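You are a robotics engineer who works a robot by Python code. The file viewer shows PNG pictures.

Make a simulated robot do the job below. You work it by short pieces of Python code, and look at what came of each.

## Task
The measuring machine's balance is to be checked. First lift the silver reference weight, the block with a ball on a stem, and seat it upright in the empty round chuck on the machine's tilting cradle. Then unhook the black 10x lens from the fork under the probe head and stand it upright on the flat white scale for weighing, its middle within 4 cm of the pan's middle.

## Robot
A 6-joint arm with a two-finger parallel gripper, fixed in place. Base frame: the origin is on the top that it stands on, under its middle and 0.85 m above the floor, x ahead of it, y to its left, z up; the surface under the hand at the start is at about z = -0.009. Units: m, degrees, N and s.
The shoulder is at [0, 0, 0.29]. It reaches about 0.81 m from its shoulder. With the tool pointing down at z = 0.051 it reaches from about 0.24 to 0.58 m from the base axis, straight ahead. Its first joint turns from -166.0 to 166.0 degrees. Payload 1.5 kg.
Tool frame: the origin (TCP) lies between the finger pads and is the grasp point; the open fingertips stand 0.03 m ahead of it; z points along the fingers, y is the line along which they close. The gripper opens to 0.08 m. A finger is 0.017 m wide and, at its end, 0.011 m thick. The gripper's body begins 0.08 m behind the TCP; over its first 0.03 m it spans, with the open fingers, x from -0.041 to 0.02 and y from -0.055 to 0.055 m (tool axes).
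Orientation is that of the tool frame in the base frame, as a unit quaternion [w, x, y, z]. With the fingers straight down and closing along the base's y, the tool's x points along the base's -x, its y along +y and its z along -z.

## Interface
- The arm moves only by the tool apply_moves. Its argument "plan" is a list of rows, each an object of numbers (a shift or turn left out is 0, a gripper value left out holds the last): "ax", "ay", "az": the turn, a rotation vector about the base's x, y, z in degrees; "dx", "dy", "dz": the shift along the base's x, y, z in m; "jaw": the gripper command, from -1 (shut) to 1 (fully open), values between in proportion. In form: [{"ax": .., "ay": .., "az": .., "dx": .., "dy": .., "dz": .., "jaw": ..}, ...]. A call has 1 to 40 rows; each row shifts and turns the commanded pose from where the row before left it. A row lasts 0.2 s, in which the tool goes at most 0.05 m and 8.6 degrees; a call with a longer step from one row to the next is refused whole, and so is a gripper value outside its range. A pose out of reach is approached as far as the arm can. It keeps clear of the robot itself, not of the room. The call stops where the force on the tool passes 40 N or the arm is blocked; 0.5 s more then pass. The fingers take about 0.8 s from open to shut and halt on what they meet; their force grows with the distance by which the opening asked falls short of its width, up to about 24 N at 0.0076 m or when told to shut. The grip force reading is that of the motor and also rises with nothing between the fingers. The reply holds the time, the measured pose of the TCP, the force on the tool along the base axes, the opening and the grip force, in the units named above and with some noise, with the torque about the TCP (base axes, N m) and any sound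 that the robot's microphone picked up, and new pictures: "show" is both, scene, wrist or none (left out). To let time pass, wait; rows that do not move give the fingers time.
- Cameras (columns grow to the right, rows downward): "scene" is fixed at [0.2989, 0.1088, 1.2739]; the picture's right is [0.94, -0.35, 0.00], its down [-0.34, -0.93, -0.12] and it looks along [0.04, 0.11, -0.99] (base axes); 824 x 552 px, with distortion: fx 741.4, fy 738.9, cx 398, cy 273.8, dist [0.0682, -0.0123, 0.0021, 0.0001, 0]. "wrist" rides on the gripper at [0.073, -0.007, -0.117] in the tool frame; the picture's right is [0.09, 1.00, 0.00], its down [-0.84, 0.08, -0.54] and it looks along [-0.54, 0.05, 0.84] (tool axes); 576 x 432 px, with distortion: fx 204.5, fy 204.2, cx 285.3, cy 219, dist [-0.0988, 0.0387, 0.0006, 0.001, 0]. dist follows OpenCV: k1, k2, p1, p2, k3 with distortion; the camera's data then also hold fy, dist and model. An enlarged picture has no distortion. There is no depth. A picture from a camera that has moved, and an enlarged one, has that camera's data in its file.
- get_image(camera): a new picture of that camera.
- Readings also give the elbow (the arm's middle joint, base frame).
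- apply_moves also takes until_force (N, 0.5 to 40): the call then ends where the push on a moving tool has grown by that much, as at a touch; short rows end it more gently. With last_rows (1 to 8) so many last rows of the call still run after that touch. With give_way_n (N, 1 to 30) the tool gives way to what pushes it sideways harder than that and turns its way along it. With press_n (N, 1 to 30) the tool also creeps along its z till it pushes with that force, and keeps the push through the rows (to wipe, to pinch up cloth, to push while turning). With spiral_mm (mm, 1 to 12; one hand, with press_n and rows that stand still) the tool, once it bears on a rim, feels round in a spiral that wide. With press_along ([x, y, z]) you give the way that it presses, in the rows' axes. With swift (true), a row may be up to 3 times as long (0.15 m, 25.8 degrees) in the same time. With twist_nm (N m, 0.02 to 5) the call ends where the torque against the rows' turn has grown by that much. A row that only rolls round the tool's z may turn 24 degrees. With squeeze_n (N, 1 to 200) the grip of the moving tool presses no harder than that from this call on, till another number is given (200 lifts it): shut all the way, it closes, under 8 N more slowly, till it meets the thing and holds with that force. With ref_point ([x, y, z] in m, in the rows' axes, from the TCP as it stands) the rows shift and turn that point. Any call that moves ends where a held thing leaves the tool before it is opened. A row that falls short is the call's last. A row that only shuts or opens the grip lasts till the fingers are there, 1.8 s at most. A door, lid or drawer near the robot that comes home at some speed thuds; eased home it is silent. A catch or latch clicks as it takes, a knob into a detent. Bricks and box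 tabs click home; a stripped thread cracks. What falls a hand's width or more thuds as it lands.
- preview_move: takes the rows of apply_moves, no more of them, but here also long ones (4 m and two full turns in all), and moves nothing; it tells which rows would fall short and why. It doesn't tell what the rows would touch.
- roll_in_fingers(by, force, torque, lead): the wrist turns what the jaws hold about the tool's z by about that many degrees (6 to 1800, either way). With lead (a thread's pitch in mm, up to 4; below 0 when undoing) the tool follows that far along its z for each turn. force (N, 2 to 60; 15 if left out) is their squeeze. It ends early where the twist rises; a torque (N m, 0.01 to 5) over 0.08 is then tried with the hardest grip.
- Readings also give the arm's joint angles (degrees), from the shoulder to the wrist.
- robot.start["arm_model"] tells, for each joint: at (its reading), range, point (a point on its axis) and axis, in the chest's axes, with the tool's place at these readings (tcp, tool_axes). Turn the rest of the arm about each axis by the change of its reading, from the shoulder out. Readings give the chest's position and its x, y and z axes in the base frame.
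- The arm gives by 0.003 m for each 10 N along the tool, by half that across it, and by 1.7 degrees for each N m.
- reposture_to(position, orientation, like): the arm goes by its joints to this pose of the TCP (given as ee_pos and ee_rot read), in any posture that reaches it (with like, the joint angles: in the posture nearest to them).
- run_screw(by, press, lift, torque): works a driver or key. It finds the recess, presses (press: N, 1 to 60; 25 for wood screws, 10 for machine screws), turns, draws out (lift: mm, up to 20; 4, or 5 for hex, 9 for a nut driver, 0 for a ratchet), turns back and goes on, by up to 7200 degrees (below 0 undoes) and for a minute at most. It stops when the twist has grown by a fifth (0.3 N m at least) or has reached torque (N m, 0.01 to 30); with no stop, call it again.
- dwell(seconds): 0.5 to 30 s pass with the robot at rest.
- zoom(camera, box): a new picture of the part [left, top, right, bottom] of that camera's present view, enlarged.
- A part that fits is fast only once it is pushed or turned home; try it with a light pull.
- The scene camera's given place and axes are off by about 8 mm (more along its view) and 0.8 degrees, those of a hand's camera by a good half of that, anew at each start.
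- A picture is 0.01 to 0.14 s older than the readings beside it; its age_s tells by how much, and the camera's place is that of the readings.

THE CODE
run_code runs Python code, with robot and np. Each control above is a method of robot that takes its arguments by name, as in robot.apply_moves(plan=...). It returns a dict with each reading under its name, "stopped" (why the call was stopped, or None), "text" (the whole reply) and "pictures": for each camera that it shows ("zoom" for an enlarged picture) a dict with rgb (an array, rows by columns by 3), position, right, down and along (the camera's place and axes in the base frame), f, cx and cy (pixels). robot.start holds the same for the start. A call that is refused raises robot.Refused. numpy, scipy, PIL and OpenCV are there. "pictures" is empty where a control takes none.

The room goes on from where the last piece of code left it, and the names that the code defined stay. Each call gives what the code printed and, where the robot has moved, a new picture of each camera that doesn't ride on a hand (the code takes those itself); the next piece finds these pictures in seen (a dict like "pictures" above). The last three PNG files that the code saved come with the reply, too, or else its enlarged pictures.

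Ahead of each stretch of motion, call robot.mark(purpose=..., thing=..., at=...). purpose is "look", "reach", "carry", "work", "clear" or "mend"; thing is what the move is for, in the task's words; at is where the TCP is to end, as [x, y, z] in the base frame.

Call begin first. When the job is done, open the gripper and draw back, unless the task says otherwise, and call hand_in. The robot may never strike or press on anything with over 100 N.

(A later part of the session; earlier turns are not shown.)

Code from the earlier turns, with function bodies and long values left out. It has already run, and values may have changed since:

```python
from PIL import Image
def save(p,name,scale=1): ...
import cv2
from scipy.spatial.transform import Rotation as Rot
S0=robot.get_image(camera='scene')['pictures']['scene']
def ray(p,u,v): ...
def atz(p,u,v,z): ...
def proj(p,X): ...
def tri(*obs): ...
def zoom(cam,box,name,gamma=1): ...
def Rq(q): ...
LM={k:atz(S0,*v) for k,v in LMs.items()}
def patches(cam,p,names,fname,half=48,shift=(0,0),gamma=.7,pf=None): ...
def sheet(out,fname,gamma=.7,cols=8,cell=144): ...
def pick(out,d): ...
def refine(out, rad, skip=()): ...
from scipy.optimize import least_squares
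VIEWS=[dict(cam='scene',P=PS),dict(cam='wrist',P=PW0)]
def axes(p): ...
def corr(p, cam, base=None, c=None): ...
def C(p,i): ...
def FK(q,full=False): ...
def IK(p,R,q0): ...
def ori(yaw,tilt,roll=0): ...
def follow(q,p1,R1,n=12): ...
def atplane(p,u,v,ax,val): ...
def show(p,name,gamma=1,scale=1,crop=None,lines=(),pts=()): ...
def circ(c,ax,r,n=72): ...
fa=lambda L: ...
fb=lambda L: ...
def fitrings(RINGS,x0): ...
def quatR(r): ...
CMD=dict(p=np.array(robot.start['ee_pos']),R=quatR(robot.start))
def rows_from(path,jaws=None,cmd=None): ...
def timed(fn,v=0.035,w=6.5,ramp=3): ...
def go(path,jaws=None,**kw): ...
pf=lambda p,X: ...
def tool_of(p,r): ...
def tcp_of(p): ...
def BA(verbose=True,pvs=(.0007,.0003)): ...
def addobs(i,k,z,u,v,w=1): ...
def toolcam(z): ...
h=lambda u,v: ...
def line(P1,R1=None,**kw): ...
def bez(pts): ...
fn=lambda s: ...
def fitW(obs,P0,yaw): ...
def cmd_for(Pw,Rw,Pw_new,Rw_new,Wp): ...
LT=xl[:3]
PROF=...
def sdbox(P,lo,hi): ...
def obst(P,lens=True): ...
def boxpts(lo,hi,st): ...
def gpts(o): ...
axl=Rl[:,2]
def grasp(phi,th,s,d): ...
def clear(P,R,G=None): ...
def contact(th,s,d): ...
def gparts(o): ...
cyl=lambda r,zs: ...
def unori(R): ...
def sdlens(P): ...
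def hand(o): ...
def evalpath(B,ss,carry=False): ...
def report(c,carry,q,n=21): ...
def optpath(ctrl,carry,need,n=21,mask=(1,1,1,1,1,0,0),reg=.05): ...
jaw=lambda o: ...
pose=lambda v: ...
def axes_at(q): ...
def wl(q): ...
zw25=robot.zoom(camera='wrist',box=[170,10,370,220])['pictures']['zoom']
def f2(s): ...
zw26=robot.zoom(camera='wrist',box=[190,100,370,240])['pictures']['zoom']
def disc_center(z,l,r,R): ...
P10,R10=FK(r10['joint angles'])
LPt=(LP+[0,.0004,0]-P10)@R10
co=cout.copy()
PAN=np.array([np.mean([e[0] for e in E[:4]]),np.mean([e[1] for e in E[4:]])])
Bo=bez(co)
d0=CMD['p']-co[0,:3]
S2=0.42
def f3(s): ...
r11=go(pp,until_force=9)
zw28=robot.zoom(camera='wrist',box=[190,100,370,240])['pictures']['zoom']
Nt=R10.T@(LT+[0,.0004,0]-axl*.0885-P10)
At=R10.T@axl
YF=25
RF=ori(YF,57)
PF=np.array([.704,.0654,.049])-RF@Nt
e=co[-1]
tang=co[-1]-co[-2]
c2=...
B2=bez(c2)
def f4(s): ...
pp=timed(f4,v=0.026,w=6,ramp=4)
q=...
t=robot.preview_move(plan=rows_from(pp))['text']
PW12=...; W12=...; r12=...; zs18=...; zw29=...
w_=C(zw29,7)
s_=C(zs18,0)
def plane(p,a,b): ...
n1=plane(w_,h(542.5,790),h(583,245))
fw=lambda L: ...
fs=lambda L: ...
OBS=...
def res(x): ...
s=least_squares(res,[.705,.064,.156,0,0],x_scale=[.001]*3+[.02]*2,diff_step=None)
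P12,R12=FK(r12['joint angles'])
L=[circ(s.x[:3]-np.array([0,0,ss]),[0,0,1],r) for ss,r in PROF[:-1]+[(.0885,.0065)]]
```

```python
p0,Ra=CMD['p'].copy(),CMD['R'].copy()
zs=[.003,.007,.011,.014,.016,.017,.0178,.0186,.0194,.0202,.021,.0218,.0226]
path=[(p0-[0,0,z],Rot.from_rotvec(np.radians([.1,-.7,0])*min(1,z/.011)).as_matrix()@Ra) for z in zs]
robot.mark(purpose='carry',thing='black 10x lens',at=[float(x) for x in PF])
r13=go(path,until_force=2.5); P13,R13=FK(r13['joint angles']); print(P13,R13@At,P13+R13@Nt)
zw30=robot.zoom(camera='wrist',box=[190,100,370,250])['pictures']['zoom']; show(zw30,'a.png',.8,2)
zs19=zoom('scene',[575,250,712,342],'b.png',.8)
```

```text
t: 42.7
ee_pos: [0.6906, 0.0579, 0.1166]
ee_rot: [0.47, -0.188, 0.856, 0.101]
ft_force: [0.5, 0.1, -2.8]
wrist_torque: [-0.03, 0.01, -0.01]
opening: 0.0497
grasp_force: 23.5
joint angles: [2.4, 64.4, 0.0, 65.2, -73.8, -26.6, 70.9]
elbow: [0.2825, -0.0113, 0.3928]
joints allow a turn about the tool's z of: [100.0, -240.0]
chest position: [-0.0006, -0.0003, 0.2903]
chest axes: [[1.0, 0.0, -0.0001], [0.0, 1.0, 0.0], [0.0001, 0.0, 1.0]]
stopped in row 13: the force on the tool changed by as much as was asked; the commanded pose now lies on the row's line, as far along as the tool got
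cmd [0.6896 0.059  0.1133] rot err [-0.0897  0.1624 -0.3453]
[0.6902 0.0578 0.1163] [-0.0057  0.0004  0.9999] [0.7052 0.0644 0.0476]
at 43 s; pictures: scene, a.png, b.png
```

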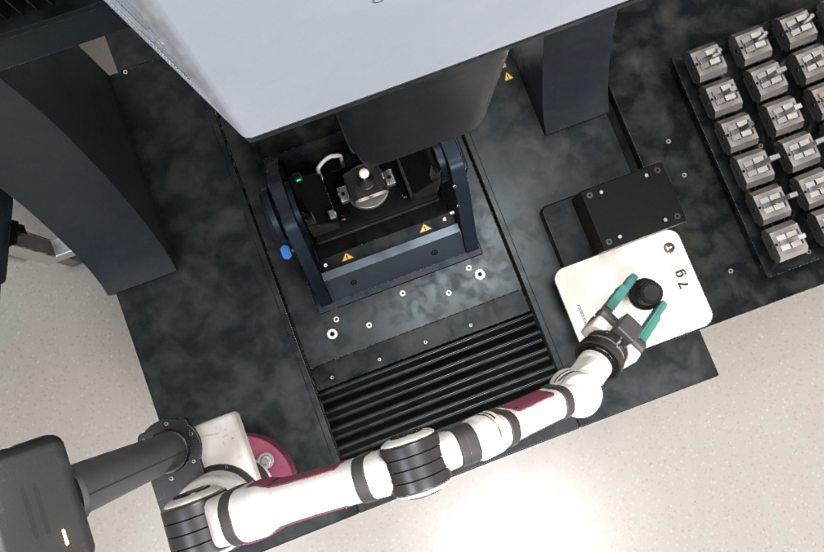

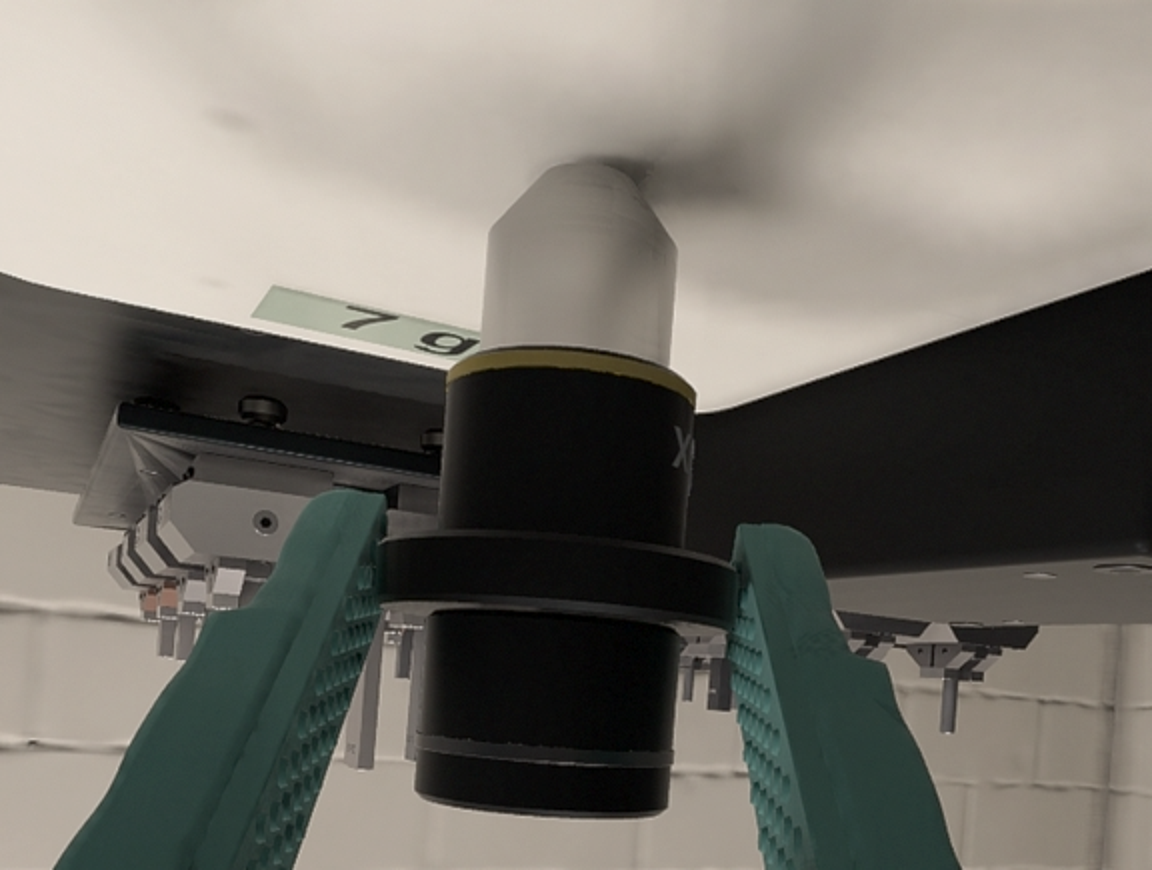

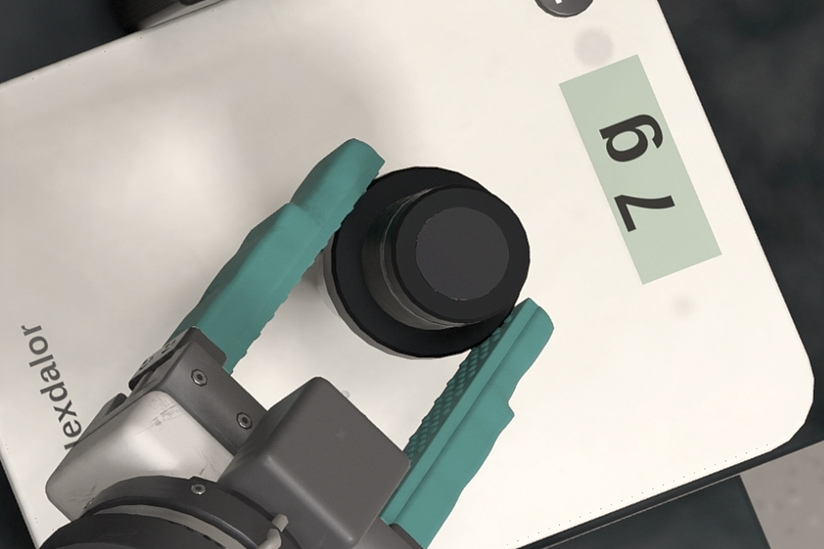

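```python
robot.mark(purpose='carry',thing='black 10x lens',at=[0.690,0.058,0.116])
r=robot.apply_moves(plan=[dict(dz=-0.0003),dict(dz=-0.0003),dict(dz=0),dict(dz=0)]); print(r['text'])
mf=r.get('mean force',r['ft_force'])
if abs(mf[2])<2.5 and np.hypot(*mf[:2])<1.5:
    CMD.update(p=FK(r['joint angles'])[0],R=R13); p0=CMD['p'].copy(); U_,_,V_=np.linalg.svd(R13); Rr=U_@V_; CMD['R']=Rr
    Pe=p0-Rr[:,2]*.11+[0,0,.05]
    robot.mark(purpose='clear',thing='black 10x lens',at=[float(x) for x in Pe])
    B=bez([p0,p0-Rr[:,2]*.07,Pe]); pp=timed(lambda s:(B(s),Rr),v=.02,ramp=3)
    r14=go([(p0,Rr)]*4+pp,[jaw(.047),jaw(.052),jaw(.06),jaw(.074)]+[1]*len(pp))
    W14=robot.get_image(camera='wrist')['pictures']['wrist']
    zw31=robot.zoom(camera='wrist',box=[190,50,390,200])['pictures']['zoom']; show(zw31,'a.png',.8,2)
    zs20=zoom('scene',[540,215,740,375],'b.png',.8)
    zs21=zoom('scene',[300,135,437,227],'c.png',.7)
```

```text
t: 43.5
ee_pos: [0.6917, 0.0576, 0.1159]
ee_rot: [0.471, -0.189, 0.856, 0.102]
ft_force: [0.6, 0.2, -0.7]
mean force: [-0.01, -0.21, 0.02]
wrist_torque: [-0.05, -0.04, 0.0]
opening: 0.0497
grasp_force: 23.4
joint angles: [2.4, 64.6, 0.0, 64.9, -73.7, -26.6, 70.8]
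elbow: [0.2848, -0.0074, 0.3942]
joints allow a turn about the tool's z of: [100.0, -240.0]
chest position: [-0.0006, -0.0003, 0.2903]
chest axes: [[1.0, 0.0, 0.0], [0.0, 1.0, 0.0], [0.0, 0.0, 1.0]]
t: 47.1
ee_pos: [0.6066, 0.0184, 0.2251]
ee_rot: [0.471, -0.192, 0.854, 0.103]
ft_force: [0.0, 0.6, 0.7]
wrist_torque: [0.0, 0.0, 0.0]
opening: 0.0801
grasp_force: 0.0
joint angles: [8.0, 38.1, 0.0, 93.3, -73.4, -32.2, 69.2]
elbow: [0.2061, -0.0279, 0.5091]
joints allow a turn about the tool's z of: [100.0, -240.0]
chest position: [-0.0006, -0.0003, 0.2903]
chest axes: [[1.0, 0.0, 0.0], [0.0, 1.0, 0.0], [0.0, 0.0, 1.0]]
cmd [0.6069 0.0189 0.2253] rot err [-0.0492 -0.2463  0.3233]
at 47 s; pictures: scene, a.png, b.png, c.png
```

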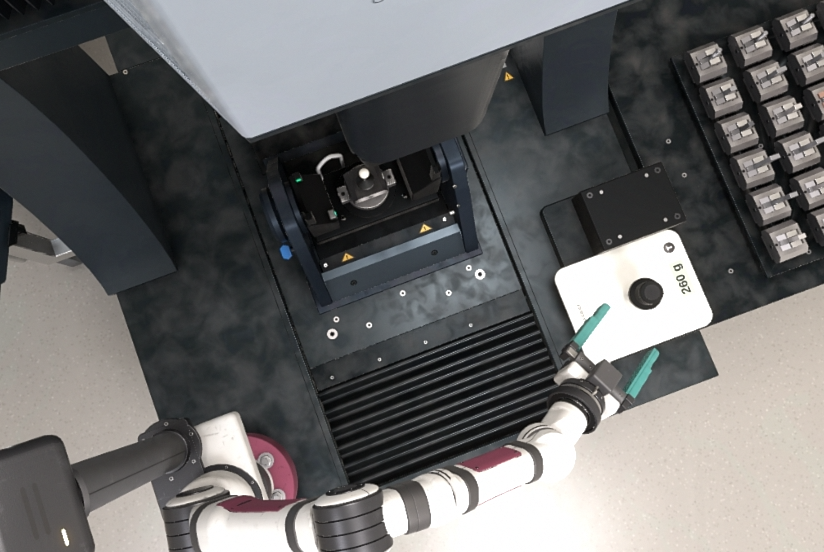

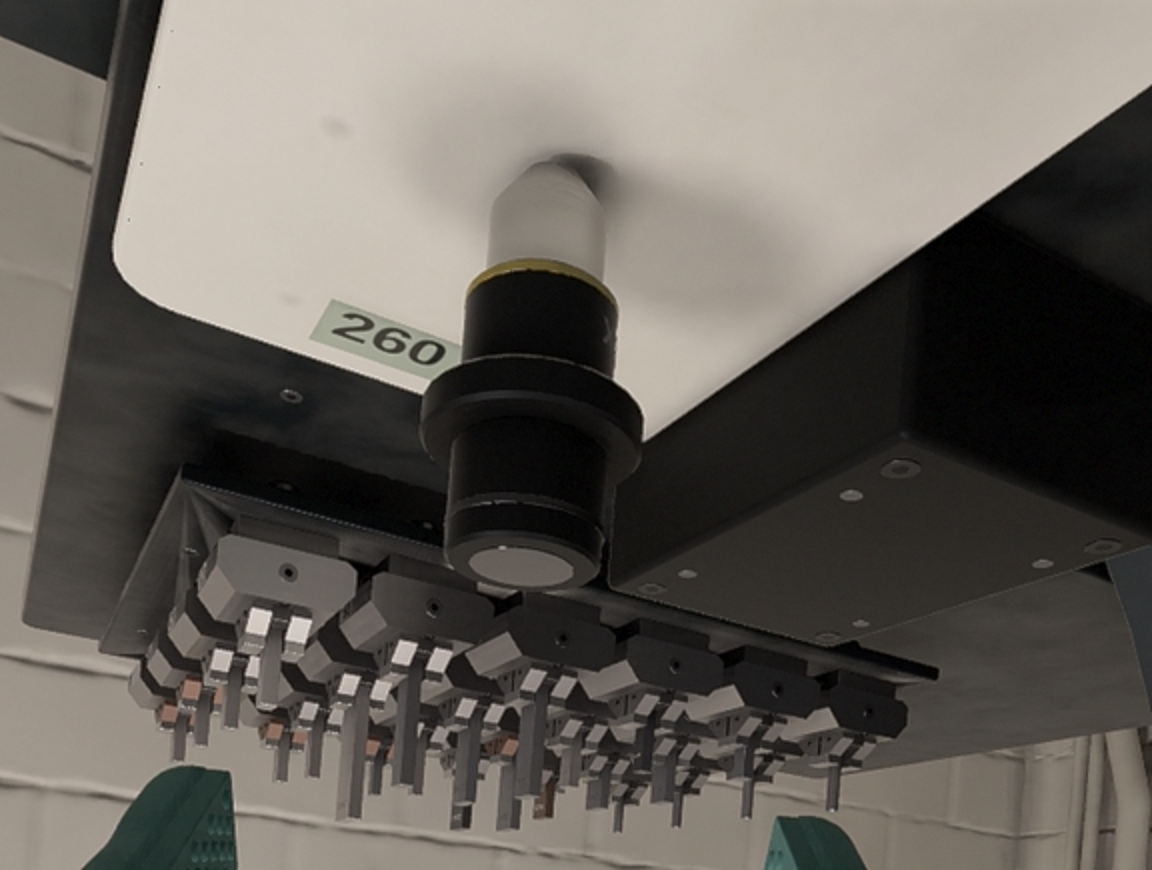

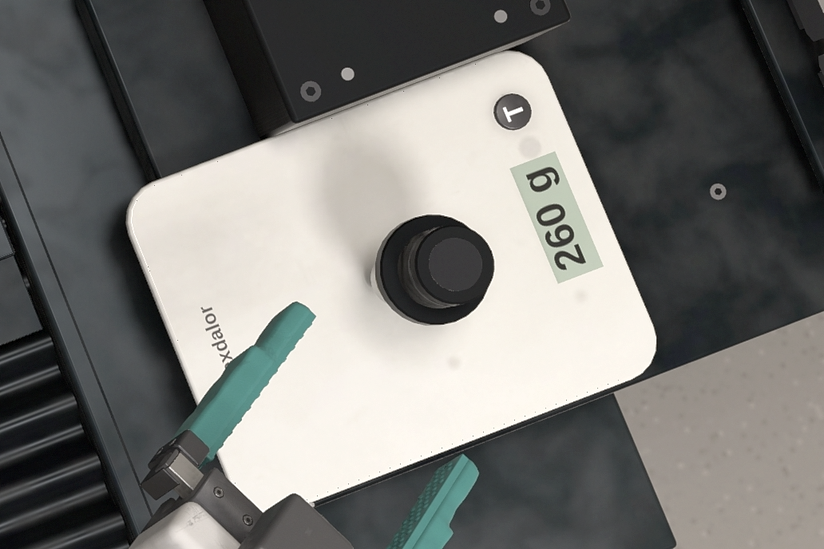

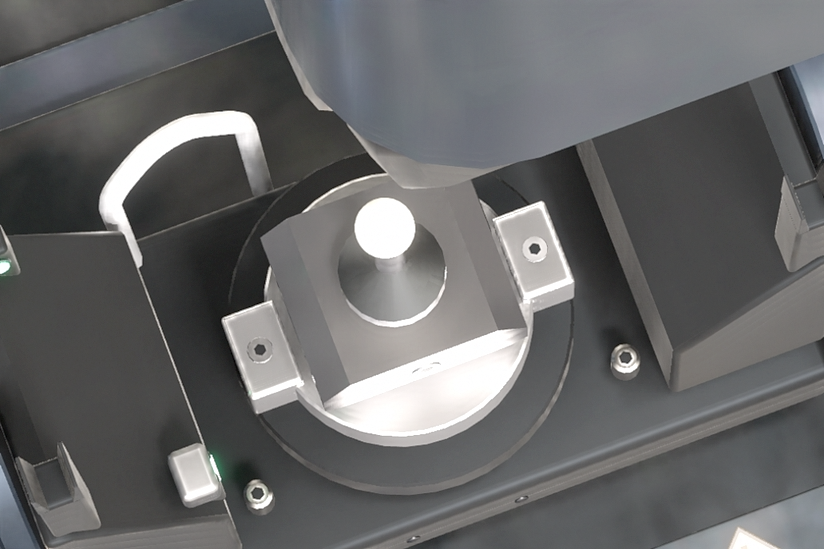

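```python
top=tri((C(zs20,0),457,263),(corr(zw31,'wrist'),*h(520,566))); print('lens top',top,'from pan middle',np.linalg.norm(top[0][:2]-PAN))
print('ball',tri((C(zs21,0),385,228),(corr(zw25,'wrist'),*h(368,635)),(corr(zw26,'wrist'),*h(413,501))),'expected',LM['hole']+[0,0,.0803])
S9=robot.get_image(camera='scene')['pictures']['scene']
d=np.abs(cv2.GaussianBlur(S9['rgb'].astype(np.float32),(0,0),1)-cv2.GaussianBlur(S0['rgb'].astype(np.float32),(0,0),1)).mean(2)
Image.fromarray(np.clip(d*4,0,255).astype(np.uint8)).save('a.png')
```

```text
lens top (array([0.708 , 0.065 , 0.1363]), [0.0002, 0.0002]) from pan middle 0.0004176421367607561
ball (array([0.3572, 0.3806, 0.194 ]), [0.0003, 0.0007, 0.0006]) expected [0.3576 0.3809 0.1924]
at 47 s; pictures: a.png
```

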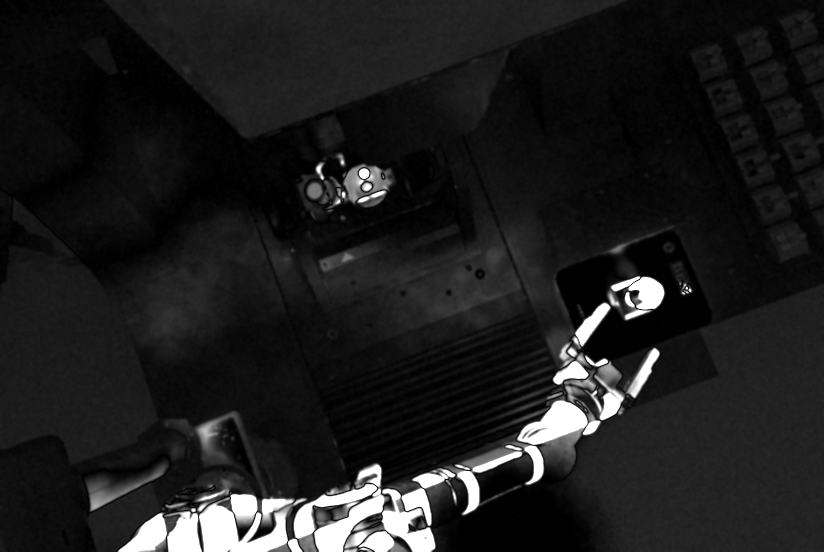

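Request:
hand_in()

```text
Handed in.
```

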